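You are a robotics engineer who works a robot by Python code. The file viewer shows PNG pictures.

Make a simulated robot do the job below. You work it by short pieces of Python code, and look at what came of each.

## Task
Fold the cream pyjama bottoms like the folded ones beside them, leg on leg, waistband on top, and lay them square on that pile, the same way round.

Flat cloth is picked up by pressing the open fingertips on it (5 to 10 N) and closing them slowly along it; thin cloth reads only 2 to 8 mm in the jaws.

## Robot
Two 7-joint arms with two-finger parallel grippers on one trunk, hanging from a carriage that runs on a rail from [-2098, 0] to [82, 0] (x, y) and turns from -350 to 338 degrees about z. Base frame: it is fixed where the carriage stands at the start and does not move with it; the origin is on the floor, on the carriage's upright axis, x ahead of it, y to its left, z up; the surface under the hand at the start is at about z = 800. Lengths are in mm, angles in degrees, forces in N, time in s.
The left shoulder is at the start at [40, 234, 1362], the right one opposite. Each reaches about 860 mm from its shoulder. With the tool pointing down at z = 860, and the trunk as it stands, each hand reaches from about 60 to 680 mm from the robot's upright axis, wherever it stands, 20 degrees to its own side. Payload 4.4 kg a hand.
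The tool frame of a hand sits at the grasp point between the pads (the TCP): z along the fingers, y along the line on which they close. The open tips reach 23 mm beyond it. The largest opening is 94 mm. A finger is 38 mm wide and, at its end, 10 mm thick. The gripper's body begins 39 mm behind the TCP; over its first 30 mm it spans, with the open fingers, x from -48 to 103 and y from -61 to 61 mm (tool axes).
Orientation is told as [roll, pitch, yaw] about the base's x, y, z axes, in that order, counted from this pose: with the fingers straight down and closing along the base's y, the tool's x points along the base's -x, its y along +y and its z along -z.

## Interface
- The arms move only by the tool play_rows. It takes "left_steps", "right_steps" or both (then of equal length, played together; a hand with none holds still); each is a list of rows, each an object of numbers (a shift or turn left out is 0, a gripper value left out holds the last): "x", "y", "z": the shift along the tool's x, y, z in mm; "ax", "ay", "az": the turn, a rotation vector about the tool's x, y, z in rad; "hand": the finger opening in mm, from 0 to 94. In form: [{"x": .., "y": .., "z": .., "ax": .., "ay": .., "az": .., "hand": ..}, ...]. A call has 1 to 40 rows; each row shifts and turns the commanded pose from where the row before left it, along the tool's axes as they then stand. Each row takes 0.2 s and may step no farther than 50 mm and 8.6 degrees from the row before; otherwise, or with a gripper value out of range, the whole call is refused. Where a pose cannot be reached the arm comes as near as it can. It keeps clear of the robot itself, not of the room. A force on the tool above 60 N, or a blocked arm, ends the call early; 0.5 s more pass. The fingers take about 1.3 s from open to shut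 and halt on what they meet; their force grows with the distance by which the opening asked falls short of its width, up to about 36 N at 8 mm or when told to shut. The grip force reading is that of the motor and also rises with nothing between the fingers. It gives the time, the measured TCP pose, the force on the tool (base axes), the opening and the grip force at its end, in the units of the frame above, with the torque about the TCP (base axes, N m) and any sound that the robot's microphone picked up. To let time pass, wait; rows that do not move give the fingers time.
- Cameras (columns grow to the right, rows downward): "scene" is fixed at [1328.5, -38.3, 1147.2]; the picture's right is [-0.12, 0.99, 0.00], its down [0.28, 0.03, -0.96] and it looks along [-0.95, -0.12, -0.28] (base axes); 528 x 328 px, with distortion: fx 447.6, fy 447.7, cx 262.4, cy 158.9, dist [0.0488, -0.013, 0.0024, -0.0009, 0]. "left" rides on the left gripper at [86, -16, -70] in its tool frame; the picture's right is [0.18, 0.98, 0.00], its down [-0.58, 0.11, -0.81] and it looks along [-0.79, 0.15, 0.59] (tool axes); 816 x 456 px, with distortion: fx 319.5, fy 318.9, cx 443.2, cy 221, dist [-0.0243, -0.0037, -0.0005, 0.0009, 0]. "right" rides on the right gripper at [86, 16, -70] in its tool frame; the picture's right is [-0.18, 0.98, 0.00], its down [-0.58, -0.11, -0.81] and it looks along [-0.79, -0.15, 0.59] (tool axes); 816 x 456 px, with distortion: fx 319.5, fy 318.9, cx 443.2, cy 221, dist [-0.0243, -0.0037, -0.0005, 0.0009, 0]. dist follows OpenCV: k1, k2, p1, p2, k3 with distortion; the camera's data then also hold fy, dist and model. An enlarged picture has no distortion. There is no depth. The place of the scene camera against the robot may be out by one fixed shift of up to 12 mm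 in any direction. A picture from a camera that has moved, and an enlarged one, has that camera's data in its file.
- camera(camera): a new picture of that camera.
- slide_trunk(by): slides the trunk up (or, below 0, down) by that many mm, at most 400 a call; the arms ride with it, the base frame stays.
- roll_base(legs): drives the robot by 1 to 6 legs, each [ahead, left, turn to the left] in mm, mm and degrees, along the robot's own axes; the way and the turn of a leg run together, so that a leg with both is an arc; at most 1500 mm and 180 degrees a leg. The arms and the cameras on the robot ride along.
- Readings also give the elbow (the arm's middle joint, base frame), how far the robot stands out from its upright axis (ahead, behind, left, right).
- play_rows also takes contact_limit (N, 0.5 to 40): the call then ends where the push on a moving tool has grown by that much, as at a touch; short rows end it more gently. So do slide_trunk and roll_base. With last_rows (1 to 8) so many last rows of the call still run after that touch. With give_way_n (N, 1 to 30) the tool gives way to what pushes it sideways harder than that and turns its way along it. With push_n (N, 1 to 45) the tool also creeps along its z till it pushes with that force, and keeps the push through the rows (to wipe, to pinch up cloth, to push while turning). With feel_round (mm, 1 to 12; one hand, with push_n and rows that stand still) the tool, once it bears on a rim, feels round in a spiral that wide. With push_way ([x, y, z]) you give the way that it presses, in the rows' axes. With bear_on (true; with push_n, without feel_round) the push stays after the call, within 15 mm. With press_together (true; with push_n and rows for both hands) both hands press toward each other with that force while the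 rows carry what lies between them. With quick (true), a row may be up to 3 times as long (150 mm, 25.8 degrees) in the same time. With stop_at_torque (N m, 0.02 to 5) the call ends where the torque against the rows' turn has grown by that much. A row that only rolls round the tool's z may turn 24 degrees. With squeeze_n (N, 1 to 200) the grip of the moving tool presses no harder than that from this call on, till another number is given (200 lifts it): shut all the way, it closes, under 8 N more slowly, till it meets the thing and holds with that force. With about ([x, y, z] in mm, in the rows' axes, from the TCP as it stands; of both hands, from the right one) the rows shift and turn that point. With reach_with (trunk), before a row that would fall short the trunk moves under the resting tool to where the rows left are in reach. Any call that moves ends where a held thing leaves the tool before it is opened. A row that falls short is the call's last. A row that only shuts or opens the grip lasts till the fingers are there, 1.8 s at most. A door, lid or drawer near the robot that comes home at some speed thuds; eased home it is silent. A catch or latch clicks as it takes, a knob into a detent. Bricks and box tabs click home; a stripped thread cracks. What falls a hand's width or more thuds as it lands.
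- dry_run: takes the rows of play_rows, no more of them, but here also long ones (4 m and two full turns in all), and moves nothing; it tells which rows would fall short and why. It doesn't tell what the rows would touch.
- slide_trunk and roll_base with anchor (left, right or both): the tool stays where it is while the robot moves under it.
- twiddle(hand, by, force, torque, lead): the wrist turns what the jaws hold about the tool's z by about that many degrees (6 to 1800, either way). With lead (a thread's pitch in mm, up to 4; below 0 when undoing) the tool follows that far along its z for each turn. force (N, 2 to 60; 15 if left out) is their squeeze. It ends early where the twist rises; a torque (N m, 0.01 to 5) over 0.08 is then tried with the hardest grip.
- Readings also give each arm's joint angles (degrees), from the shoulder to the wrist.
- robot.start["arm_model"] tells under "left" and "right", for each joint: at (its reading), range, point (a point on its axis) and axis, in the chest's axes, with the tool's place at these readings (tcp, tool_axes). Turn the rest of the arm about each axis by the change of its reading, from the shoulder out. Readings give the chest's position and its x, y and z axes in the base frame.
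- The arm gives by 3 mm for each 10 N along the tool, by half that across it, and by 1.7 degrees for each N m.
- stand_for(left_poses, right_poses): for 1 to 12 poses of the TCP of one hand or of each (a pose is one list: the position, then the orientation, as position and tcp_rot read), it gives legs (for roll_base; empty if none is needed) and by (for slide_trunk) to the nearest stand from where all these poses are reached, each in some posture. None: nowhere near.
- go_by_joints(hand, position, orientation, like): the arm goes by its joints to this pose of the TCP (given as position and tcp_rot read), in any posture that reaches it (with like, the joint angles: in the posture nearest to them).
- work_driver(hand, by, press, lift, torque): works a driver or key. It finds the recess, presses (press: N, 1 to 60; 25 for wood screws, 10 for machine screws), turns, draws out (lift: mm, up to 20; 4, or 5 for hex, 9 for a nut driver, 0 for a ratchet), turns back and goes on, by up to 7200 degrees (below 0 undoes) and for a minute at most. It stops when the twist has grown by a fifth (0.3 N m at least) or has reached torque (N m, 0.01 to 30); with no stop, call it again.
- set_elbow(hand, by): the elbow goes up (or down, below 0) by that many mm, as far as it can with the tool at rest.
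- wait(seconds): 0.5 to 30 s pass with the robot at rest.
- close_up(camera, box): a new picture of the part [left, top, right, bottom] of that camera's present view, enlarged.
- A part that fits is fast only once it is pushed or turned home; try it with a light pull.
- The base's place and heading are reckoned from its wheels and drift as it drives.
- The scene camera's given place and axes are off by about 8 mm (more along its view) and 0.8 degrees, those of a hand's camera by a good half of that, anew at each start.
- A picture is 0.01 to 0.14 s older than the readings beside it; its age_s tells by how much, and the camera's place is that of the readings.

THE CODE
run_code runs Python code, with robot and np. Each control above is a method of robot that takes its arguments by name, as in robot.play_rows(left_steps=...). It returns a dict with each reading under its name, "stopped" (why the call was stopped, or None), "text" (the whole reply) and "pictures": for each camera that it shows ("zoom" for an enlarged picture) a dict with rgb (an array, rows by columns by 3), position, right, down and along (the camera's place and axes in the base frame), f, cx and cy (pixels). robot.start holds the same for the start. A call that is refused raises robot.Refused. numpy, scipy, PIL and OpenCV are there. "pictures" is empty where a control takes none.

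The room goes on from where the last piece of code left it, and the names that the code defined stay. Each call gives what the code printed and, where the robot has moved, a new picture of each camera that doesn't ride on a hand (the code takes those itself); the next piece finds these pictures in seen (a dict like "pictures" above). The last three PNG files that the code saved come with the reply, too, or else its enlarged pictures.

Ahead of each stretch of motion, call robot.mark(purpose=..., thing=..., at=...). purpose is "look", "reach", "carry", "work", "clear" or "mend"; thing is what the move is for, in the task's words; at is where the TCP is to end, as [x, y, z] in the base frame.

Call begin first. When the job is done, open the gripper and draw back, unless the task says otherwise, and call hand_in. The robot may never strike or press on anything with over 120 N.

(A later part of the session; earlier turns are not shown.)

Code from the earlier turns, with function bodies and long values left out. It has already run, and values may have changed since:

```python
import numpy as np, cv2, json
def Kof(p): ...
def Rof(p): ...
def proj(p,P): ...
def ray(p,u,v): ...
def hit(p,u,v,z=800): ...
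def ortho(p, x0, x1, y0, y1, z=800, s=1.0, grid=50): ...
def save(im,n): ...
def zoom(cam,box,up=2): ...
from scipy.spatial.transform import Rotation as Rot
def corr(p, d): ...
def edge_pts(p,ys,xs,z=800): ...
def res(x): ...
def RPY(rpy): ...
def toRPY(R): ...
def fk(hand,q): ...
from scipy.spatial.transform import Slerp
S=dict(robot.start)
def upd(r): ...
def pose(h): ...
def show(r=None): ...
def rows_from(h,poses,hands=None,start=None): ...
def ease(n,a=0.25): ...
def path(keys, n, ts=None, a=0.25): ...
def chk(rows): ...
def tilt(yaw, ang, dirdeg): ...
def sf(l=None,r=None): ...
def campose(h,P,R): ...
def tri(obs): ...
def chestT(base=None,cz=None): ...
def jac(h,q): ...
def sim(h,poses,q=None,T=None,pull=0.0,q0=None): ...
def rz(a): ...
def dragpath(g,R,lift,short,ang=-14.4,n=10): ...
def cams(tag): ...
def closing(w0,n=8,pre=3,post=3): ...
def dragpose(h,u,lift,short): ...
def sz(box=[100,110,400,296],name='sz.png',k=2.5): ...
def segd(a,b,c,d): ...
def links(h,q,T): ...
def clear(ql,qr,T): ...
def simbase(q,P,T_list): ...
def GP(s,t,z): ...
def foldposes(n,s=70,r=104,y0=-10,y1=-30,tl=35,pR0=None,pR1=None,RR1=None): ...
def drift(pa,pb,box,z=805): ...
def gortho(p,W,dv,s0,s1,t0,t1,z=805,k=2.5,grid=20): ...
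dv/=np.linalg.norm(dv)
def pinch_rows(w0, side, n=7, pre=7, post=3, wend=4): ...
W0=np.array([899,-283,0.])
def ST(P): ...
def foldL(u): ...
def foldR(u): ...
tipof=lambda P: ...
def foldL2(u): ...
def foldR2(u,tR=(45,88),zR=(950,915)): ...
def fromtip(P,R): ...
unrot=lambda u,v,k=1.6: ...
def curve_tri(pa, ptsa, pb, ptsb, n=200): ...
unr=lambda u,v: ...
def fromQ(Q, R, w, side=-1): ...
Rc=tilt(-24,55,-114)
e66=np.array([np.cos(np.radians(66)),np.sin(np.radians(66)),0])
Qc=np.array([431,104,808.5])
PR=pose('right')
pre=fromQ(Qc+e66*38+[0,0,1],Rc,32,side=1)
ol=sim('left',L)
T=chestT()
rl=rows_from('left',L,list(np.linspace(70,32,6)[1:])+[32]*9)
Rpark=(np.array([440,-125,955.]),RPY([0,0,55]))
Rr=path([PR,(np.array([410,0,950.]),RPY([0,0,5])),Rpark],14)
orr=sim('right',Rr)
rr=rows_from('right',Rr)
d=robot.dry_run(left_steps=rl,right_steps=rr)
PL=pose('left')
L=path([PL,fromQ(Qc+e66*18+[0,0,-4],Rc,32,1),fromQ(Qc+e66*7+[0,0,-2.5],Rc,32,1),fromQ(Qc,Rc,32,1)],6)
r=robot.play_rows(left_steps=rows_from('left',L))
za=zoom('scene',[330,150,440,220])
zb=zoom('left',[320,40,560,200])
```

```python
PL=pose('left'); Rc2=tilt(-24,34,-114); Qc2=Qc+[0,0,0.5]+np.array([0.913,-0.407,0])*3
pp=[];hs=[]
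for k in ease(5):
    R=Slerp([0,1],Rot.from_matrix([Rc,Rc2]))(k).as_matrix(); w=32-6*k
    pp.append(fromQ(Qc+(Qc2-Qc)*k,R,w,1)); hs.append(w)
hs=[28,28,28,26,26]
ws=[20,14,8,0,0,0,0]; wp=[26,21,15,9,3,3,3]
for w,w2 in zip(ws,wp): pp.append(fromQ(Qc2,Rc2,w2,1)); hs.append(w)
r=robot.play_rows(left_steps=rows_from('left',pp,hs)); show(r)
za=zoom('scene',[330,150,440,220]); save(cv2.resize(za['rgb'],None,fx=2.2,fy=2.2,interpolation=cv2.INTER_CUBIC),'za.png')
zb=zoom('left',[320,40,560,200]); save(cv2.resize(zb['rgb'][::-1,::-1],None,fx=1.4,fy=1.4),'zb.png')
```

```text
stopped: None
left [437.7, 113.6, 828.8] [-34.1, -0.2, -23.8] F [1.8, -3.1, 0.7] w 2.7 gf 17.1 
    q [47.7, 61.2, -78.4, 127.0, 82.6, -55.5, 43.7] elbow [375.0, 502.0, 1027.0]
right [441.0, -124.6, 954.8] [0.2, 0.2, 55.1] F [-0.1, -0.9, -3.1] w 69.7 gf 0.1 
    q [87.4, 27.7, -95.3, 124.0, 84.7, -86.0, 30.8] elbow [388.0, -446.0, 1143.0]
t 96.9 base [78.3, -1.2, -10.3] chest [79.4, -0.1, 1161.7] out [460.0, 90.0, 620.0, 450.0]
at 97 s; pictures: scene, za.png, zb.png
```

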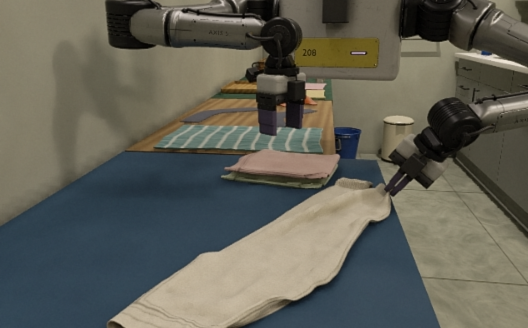

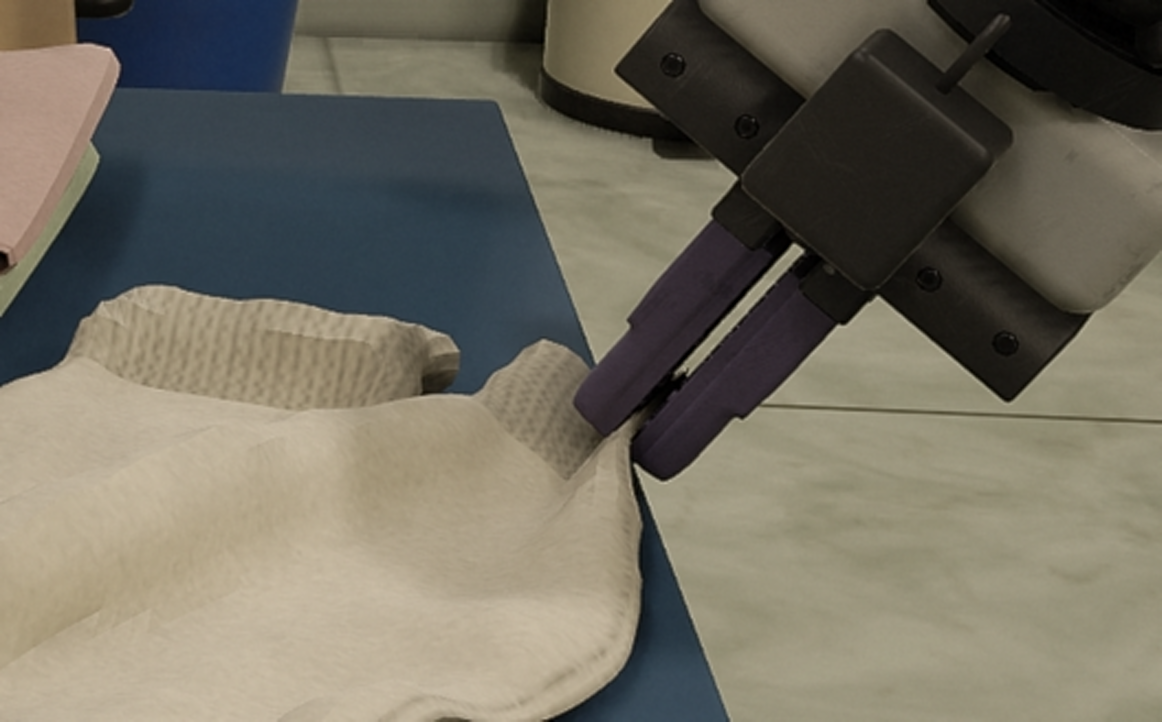

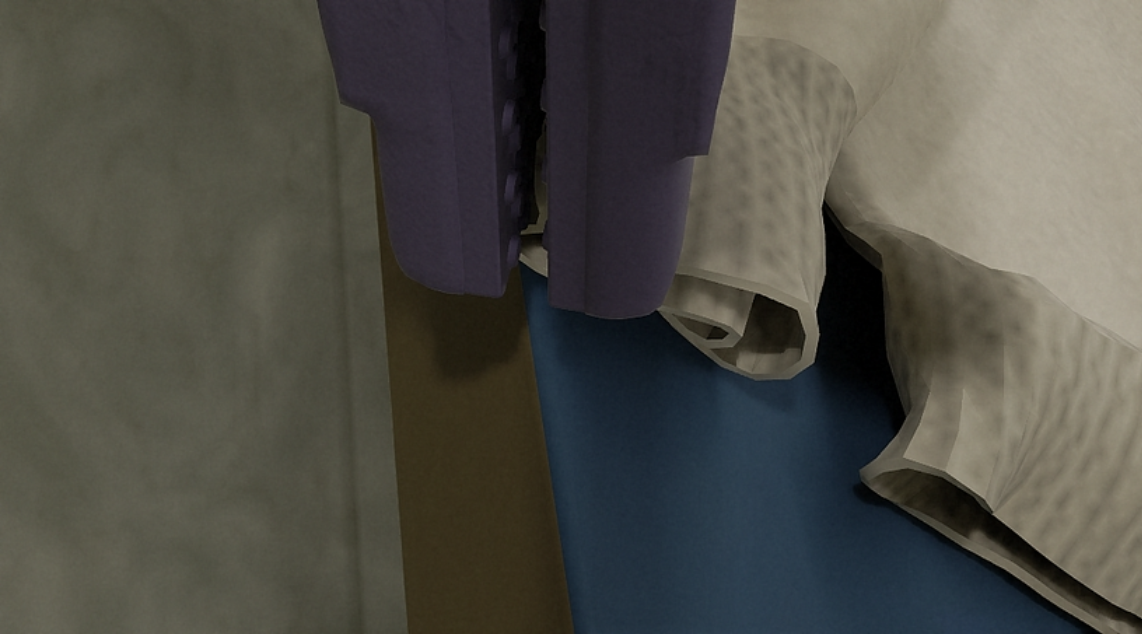

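```python
PL=pose('left'); print(ST(tipof(PL)),tipof(PL)[2])
L=[PL,PL]+path([PL,fromtip(GP(576,190,860),tilt(-23,42,-113)),fromtip(GP(572,140,915),tilt(-21,52,-111))],9)
ol=sim('left',L); print(ol[-1],clear(ol[-1][0],S['right_joint angles'],chestT()))
r=robot.play_rows(left_steps=rows_from('left',L)); show(r)
c22=cams('c22'); za=zoom('scene',[250,130,430,280]); save(cv2.resize(za['rgb'],None,fx=2.8,fy=2.8,interpolation=cv2.INTER_CUBIC),'za.png')
```

```text
[572.65 194.15] 809.7547283347019
(array([ 50.44,  61.6 , -71.25, 134.04,  98.78, -47.91,  45.89]), array([ 381.09,  502.59, 1039.37]), np.float64(1.8453134928147994e-05)) (195, 383)
stopped: None
left [420.4, 67.5, 929.4] [-52.3, 0.1, -21.5] F [-0.1, -0.4, 1.3] w 2.7 gf 18.2 
    q [49.5, 61.3, -70.1, 133.8, 99.3, -48.6, 45.2] elbow [380.0, 502.0, 1036.0]
right [441.1, -124.6, 954.9] [0.2, 0.3, 55.1] F [0.3, -0.8, -2.8] w 69.7 gf 0.1 
    q [87.4, 27.7, -95.3, 124.0, 84.7, -86.0, 30.8] elbow [388.0, -446.0, 1143.0]
t 99.5 base [78.3, -1.2, -10.3] chest [79.5, -0.1, 1161.7] out [460.0, 90.0, 620.0, 450.0]
at 100 s; pictures: scene, c22_h.png, za.png
```

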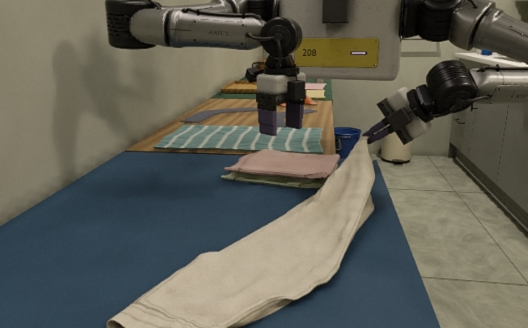

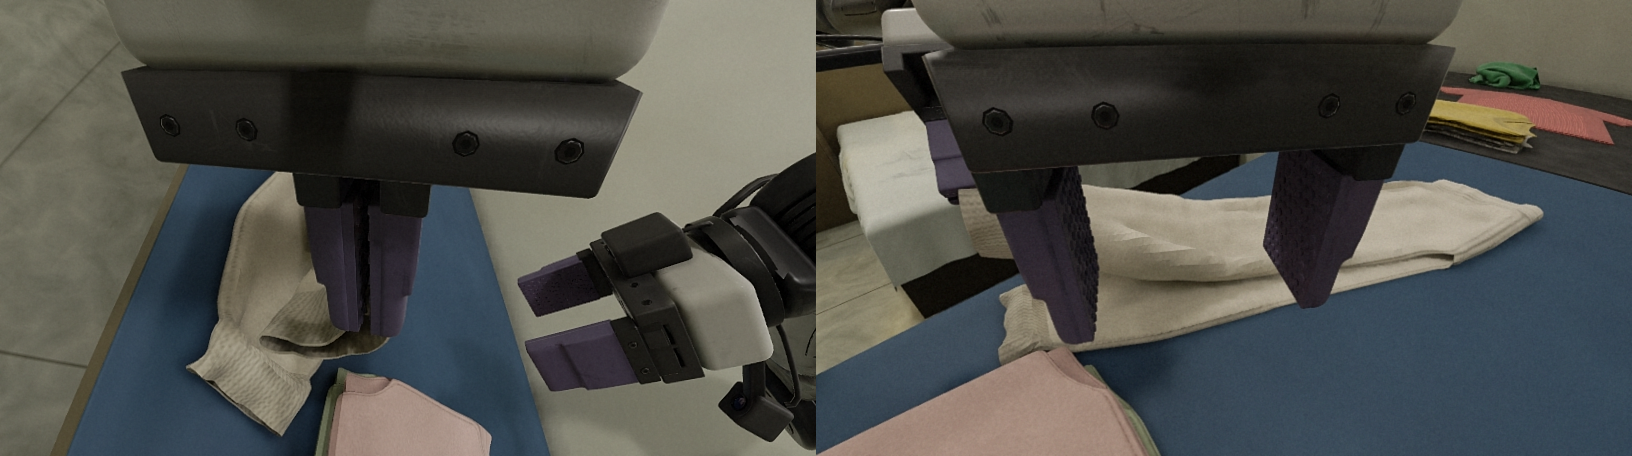

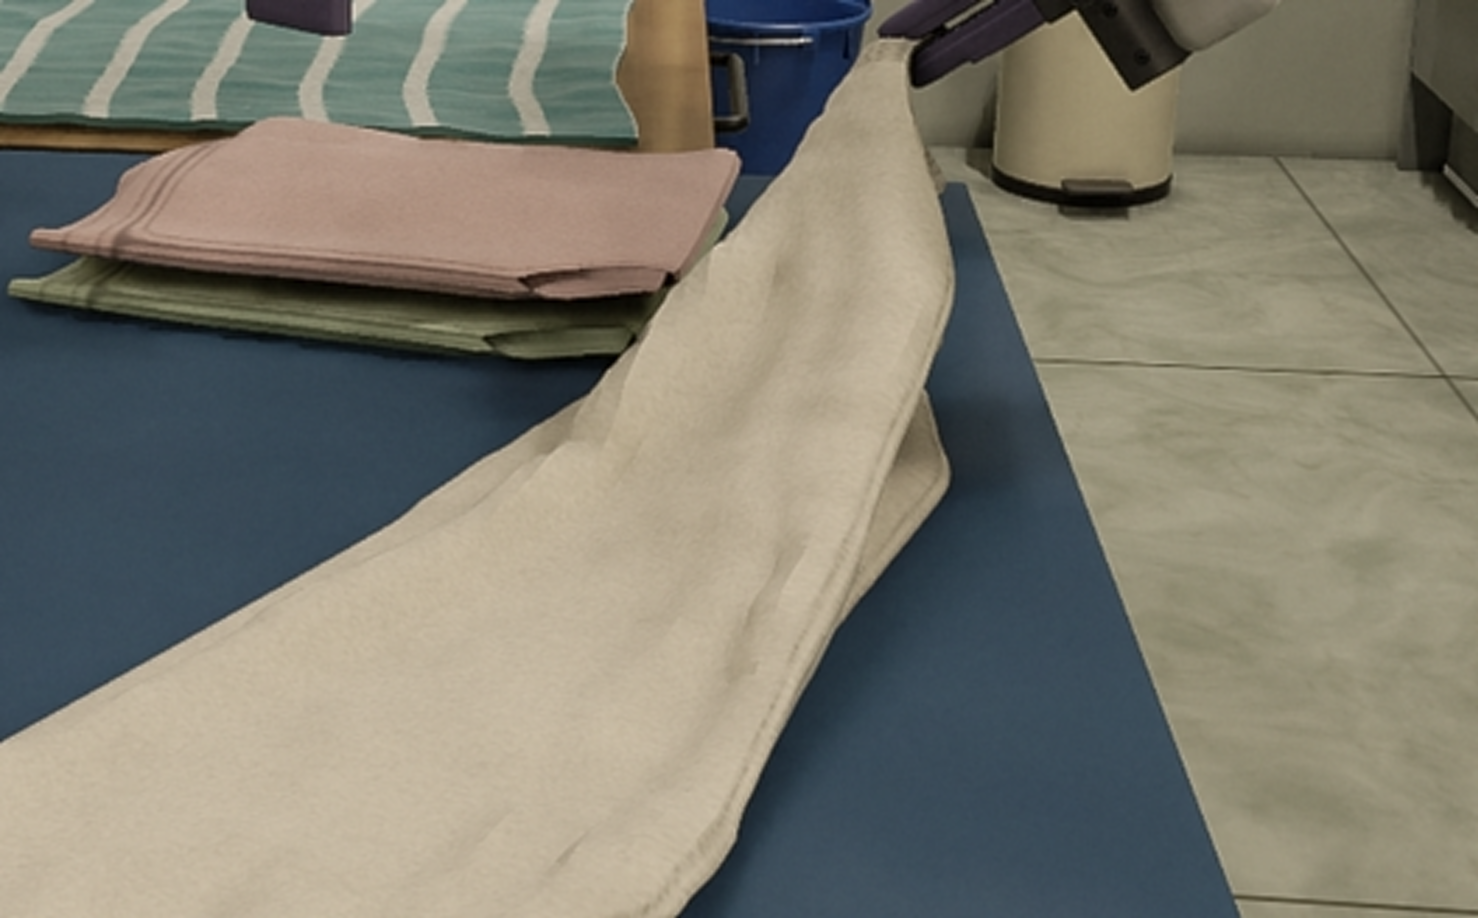

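```python
PL=pose('left'); Rt=lambda a:tilt(-21,a,-111)
keys=[PL,fromtip(GP(564,92,928),Rt(54)),fromtip(GP(568,52,905),Rt(55)),fromtip(GP(580,66,868),Rt(54)),fromtip(GP(590,104,843),Rt(52)),fromtip(GP(596,142,830),Rt(50))]
L=path(keys,18,a=0.1); ol=sim('left',L); print([clear(a[0],S['right_joint angles'],chestT())[0] for a in ol],ol[-1],max(a[0][3] for a in ol))
rl=rows_from('left',L); d=robot.dry_run(left_steps=rl); print(d['text'])
if d['text'].strip()=='every row is in reach':
    r=robot.play_rows(left_steps=rl); show(r)
    c23=cams('c23'); za=zoom('scene',[250,150,430,280]); save(cv2.resize(za['rgb'],None,fx=2.8,fy=2.8,interpolation=cv2.INTER_CUBIC),'za.png')
    save(gortho(c23['right'],W0,dv,-40,660,-20,260,z=808,k=2.2),'g12.png')
```

```text
[189, 176, 164, 152, 142, 131, 125, 126, 134, 145, 157, 168, 181, 194, 206, 218, 229, 234] (array([ 42.57,  61.15, -77.8 , 130.32,  89.68, -42.18,  40.56]), array([ 362.56,  503.98, 1013.34]), np.float64(0.043606014020260035)) 134.55438392017666
every row is in reach
stopped: None
left [398.9, 78.1, 844.8] [-49.9, 0.0, -20.8] F [1.6, -3.2, 2.4] w 2.7 gf 17.7 
    q [43.8, 61.4, -79.2, 130.4, 89.7, -41.5, 40.9] elbow [364.0, 504.0, 1017.0]
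right [441.0, -124.8, 954.9] [0.2, 0.3, 55.1] F [-0.1, -1.2, -1.9] w 69.7 gf 0.1 
    q [87.4, 27.7, -95.3, 124.0, 84.8, -86.0, 30.8] elbow [388.0, -446.0, 1143.0]
t 103.8 base [78.3, -1.1, -10.3] chest [79.4, -0.2, 1161.4] out [460.0, 90.0, 620.0, 450.0]
at 104 s; pictures: scene, c23_h.png, za.png, g12.png
```

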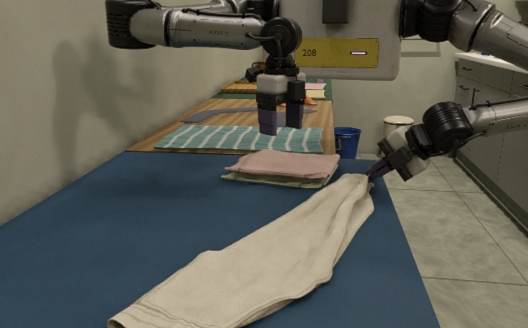

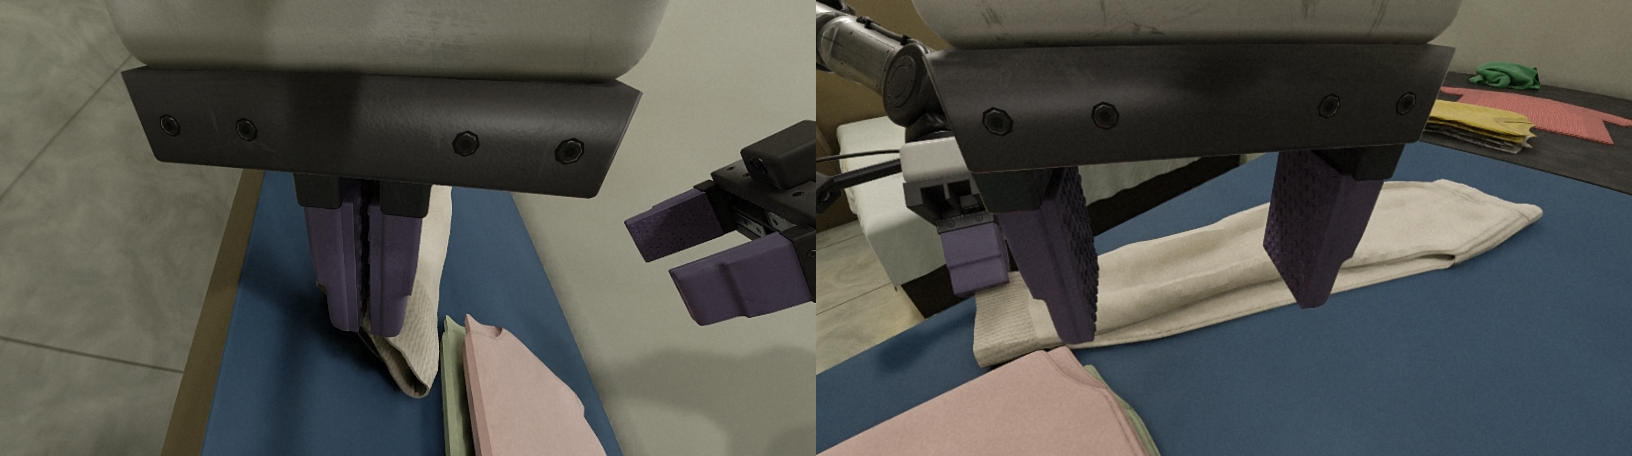

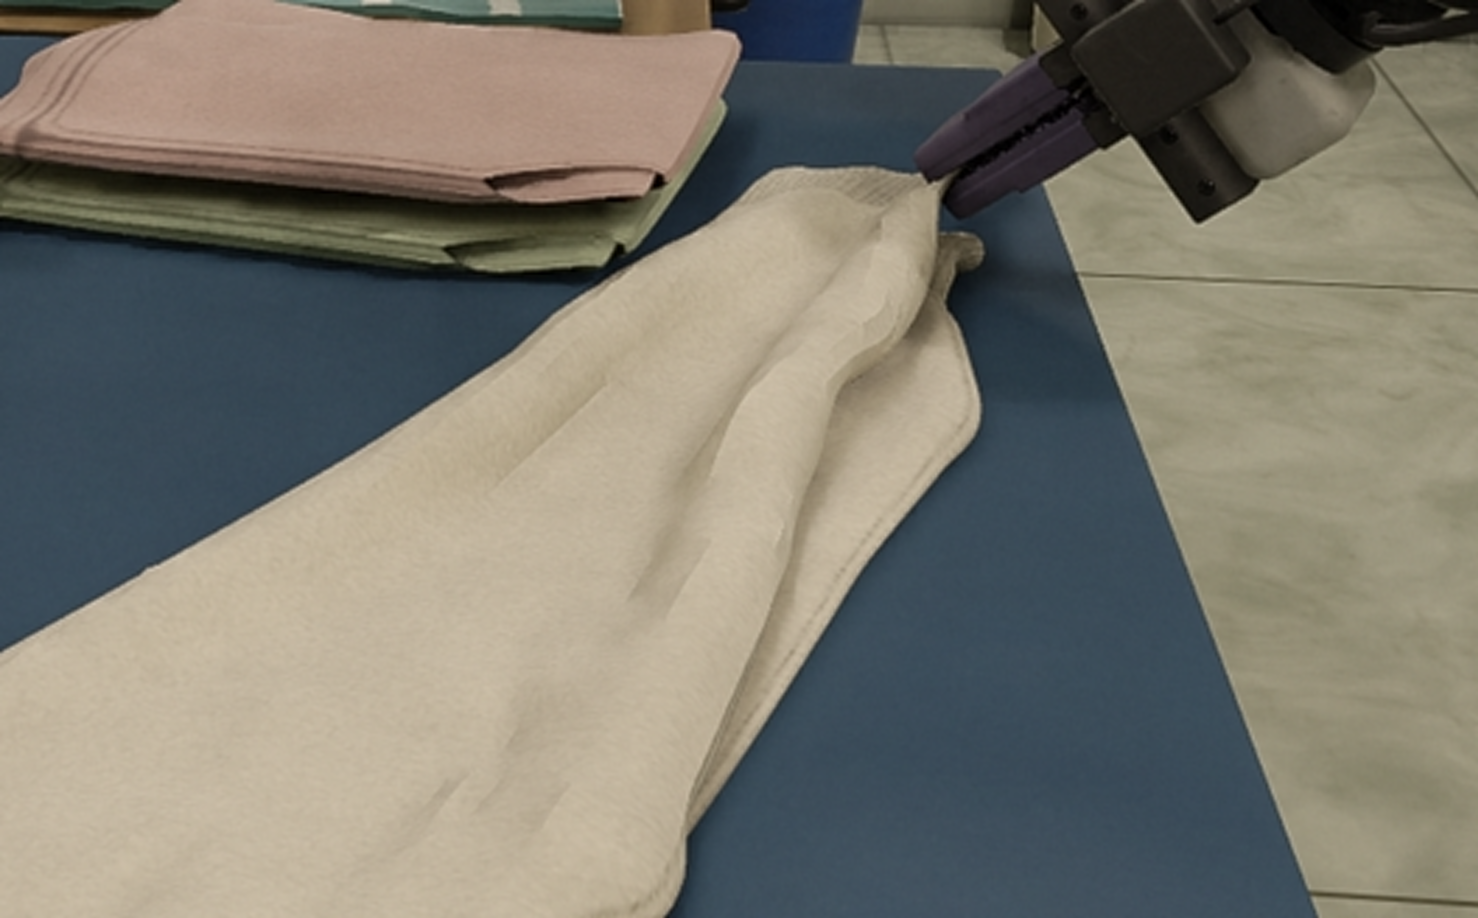

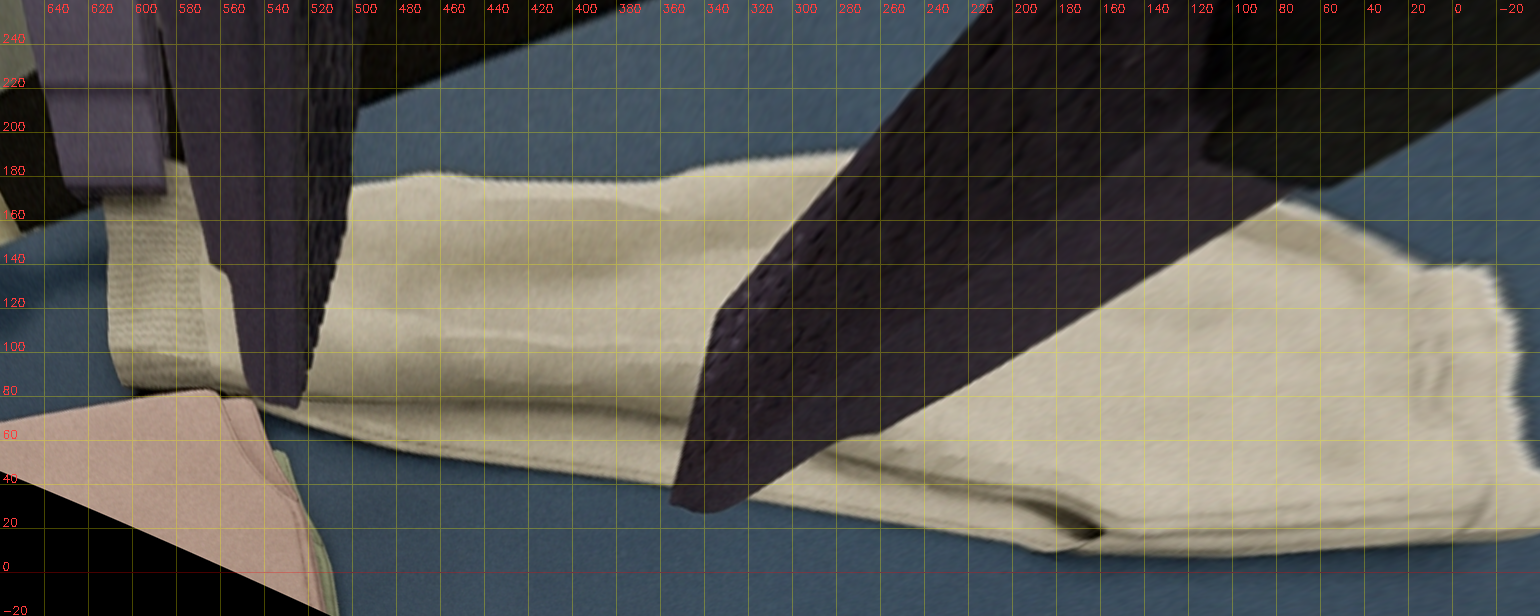

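```python
za=zoom('scene',[310,165,398,255]); save(cv2.resize(za['rgb'],None,fx=2.6,fy=2.6,interpolation=cv2.INTER_CUBIC),'za.png')
zr_=zoom('right',[350,80,560,240]); save(cv2.resize(zr_['rgb'][::-1,::-1],None,fx=1.6,fy=1.6),'zr.png')
zb=zoom('left',[340,40,540,280]); save(cv2.resize(zb['rgb'][::-1,::-1],None,fx=1.6,fy=1.6),'zb.png')
```

```text
at 104 s; pictures: za.png, zr.png, zb.png
```

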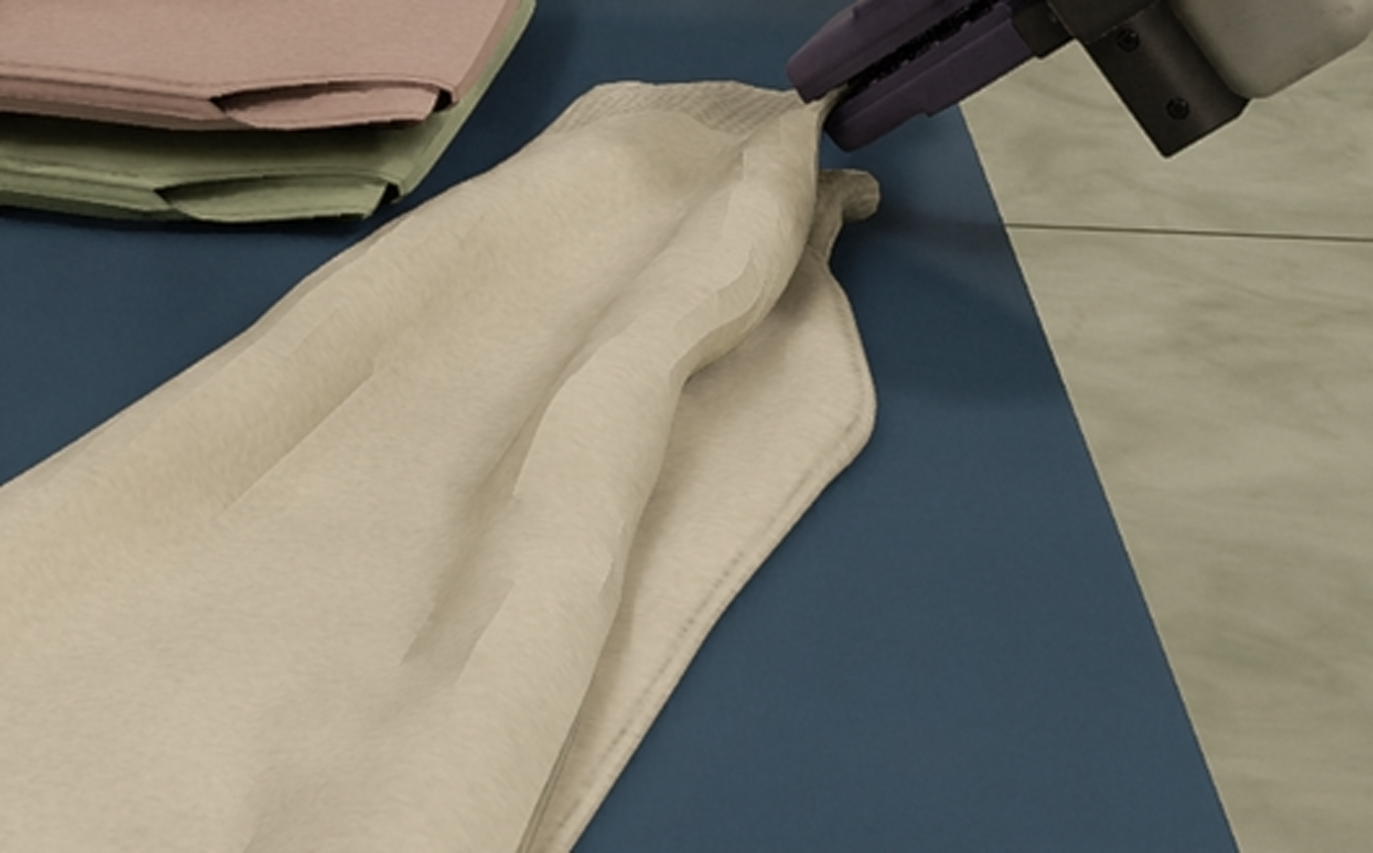

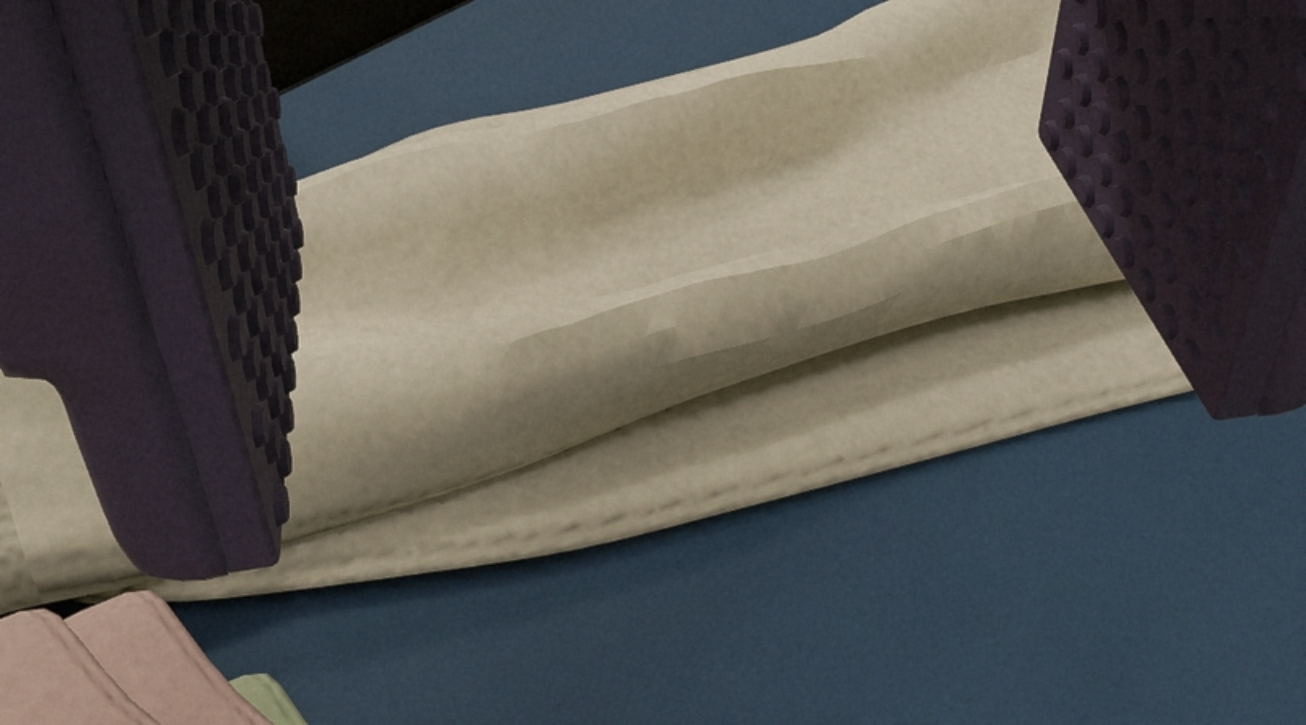

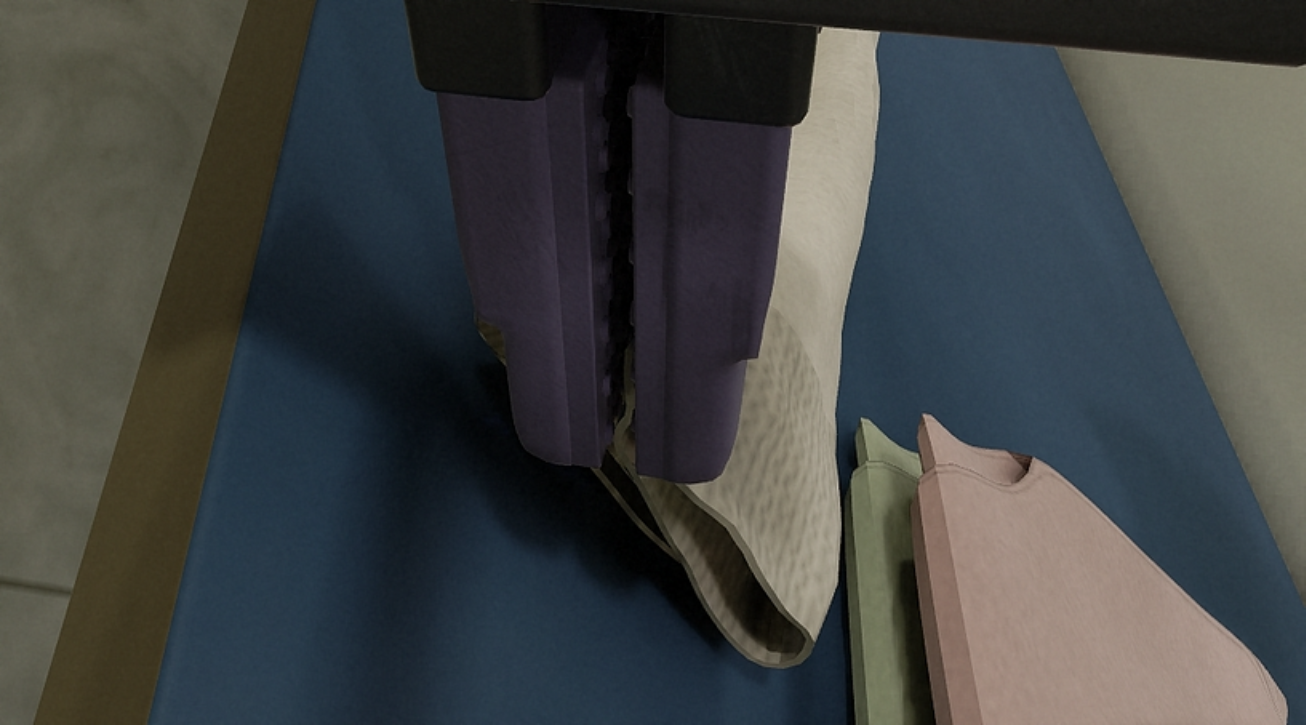

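```python
PL=pose('left')
L=path([PL,fromtip(GP(588,144,870),Rt(52)),fromtip(GP(571,158,915),Rt(58))],6)
r=robot.play_rows(left_steps=rows_from('left',L)); show(r)
c24=cams('c24'); za=zoom('scene',[280,130,420,270]); save(cv2.resize(za['rgb'],None,fx=2.8,fy=2.8,interpolation=cv2.INTER_CUBIC),'za.png')
zr_=zoom('right',[330,80,600,280]); save(cv2.resize(zr_['rgb'][::-1,::-1],None,fx=1.6,fy=1.6),'zr.png')
```

```text
stopped: None
left [427.9, 85.8, 927.6] [-57.9, -0.1, -20.8] F [1.1, -4.0, -0.1] w 2.7 gf 17.6 
    q [47.5, 65.3, -70.1, 131.5, 110.2, -44.6, 32.7] elbow [362.0, 519.0, 1046.0]
right [441.1, -124.5, 954.8] [0.2, 0.2, 55.1] F [-0.1, -1.3, -2.0] w 69.7 gf 0.1 
    q [87.4, 27.8, -95.3, 124.0, 84.8, -86.0, 30.8] elbow [388.0, -446.0, 1143.0]
t 105.8 base [78.3, -1.2, -10.3] chest [79.4, -0.0, 1161.3] out [460.0, 90.0, 640.0, 440.0]
at 106 s; pictures: scene, c24_h.png, za.png, zr.png
```

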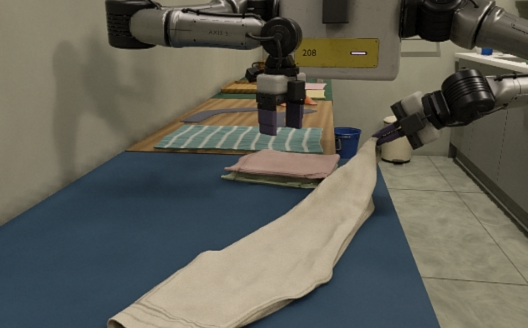

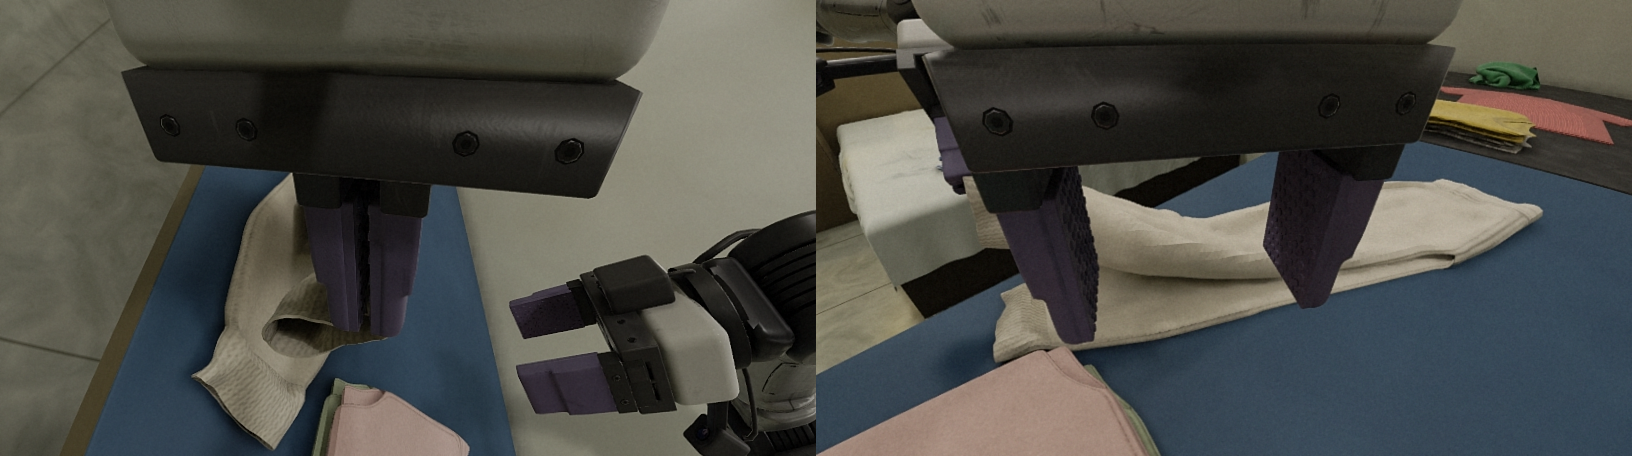

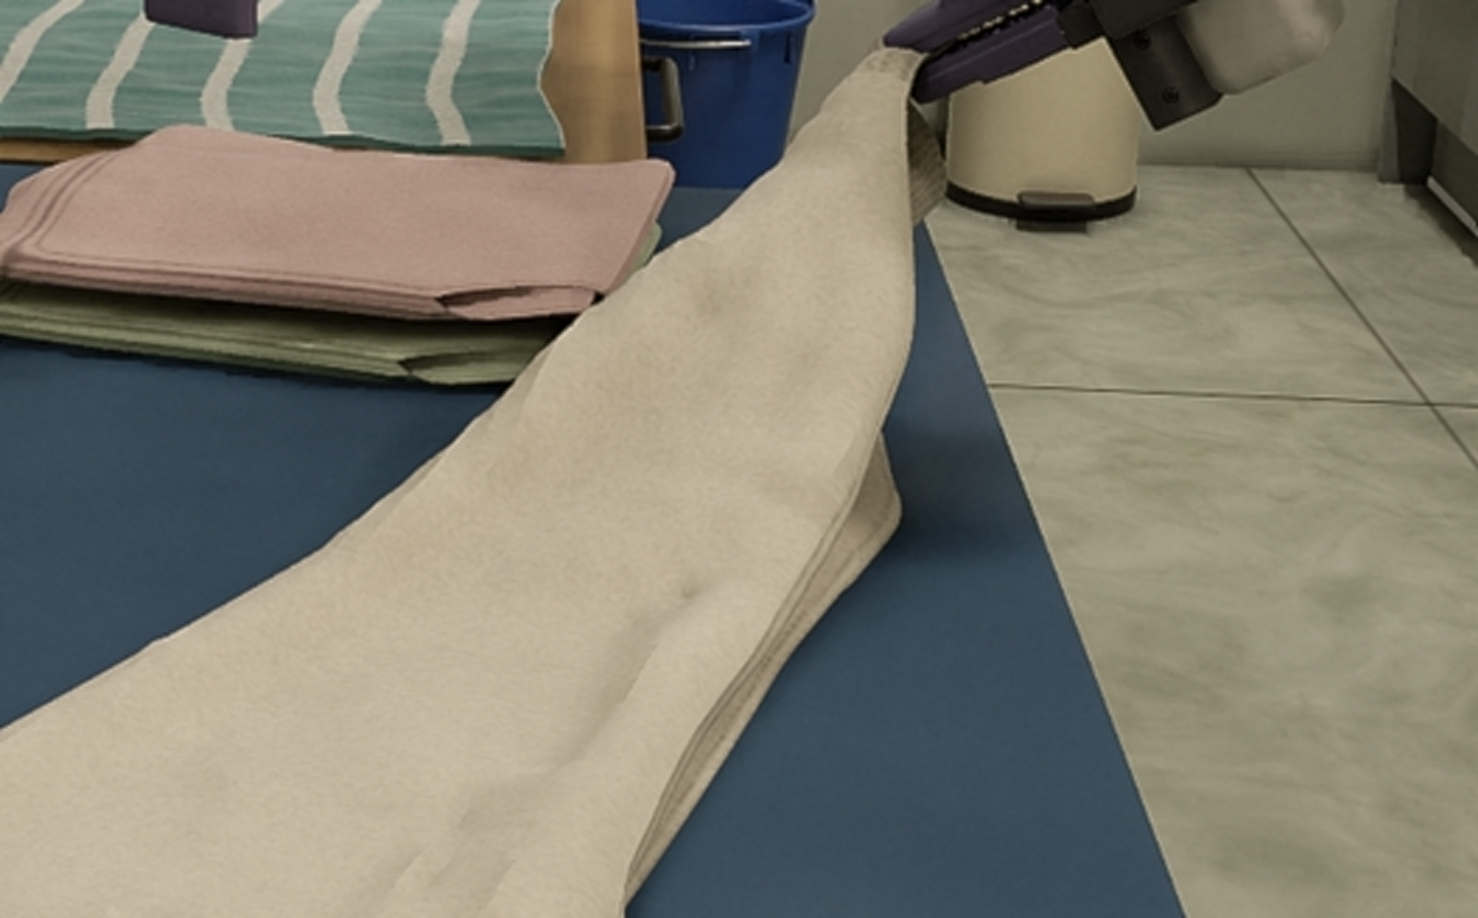

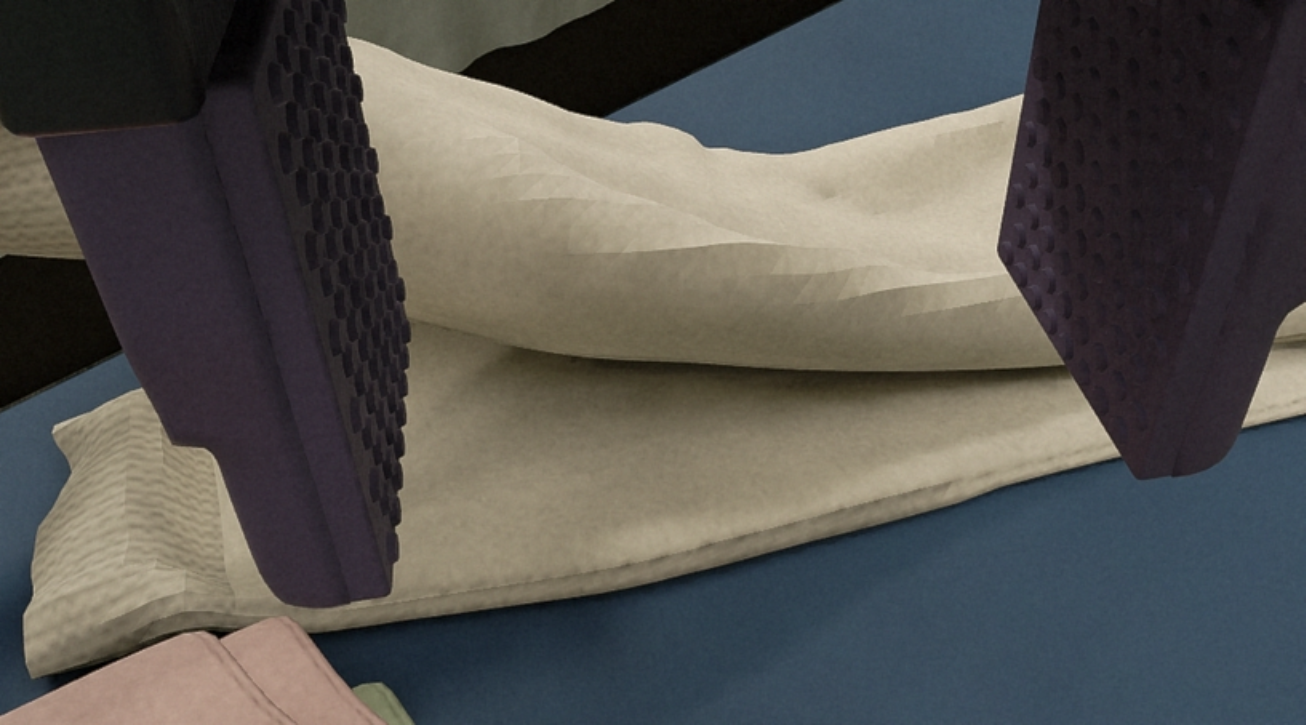

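```python
PL=pose('left'); PR=pose('right')
keys=[PL,fromtip(GP(556,105,942),Rt(60)),fromtip(GP(562,46,918),Rt(60)),fromtip(GP(579,56,870),Rt(60)),fromtip(GP(587,112,867),Rt(60)),fromtip(GP(585,166,866),Rt(60))]
L=path(keys,17,a=0.1)
Rpark=(np.array([490,-160,985.]),RPY([0,0,62])); Rr=path([PR,Rpark],5); Rr+=[Rr[-1]]*12
ol=sim('left',L); orr=sim('right',Rr); print([clear(a[0],b[0],chestT())[0] for a,b in zip(ol,orr)],orr[-1],max(a[0][3] for a in ol))
rl=rows_from('left',L); rr=rows_from('right',Rr); d=robot.dry_run(left_steps=rl,right_steps=rr); print(d['text'])
if d['text'].strip()=='every row is in reach' and orr[-1][1][1]>-485:
    r=robot.play_rows(left_steps=rl,right_steps=rr); show(r)
    c25=cams('c25'); za=zoom('scene',[280,145,420,270]); save(cv2.resize(za['rgb'],None,fx=2.8,fy=2.8,interpolation=cv2.INTER_CUBIC),'za.png')
    zr_=zoom('right',[330,80,600,280]); save(cv2.resize(zr_['rgb'][::-1,::-1],None,fx=1.6,fy=1.6),'zr.png')
```

```text
[210, 204, 199, 197, 189, 177, 174, 180, 195, 210, 219, 232, 246, 259, 272, 283, 289] (array([ 90.58,  31.43, -93.11, 116.82,  89.17, -87.28,  12.77]), array([ 374.42, -465.37, 1162.98]), np.float64(1.953669522672999e-13)) 132.60429123243063
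every row is in reach
stopped: None
left [418.1, 98.5, 876.9] [-59.9, 0.0, -21.2] F [-0.5, -3.8, 0.3] w 2.7 gf 17.7 
    q [40.9, 65.8, -72.3, 127.6, 113.2, -41.5, 20.6] elbow [346.0, 524.0, 1031.0]
right [489.5, -160.5, 985.3] [0.1, 0.0, 61.7] F [-0.9, 0.5, -0.5] w 69.7 gf 0.1 
    q [90.9, 31.5, -93.4, 116.9, 89.4, -87.1, 13.0] elbow [374.0, -466.0, 1164.0]
t 110.2 base [78.3, -1.1, -10.3] chest [79.4, -0.1, 1161.1] out [490.0, 90.0, 640.0, 470.0]
at 110 s; pictures: scene, c25_h.png, za.png, zr.png
```

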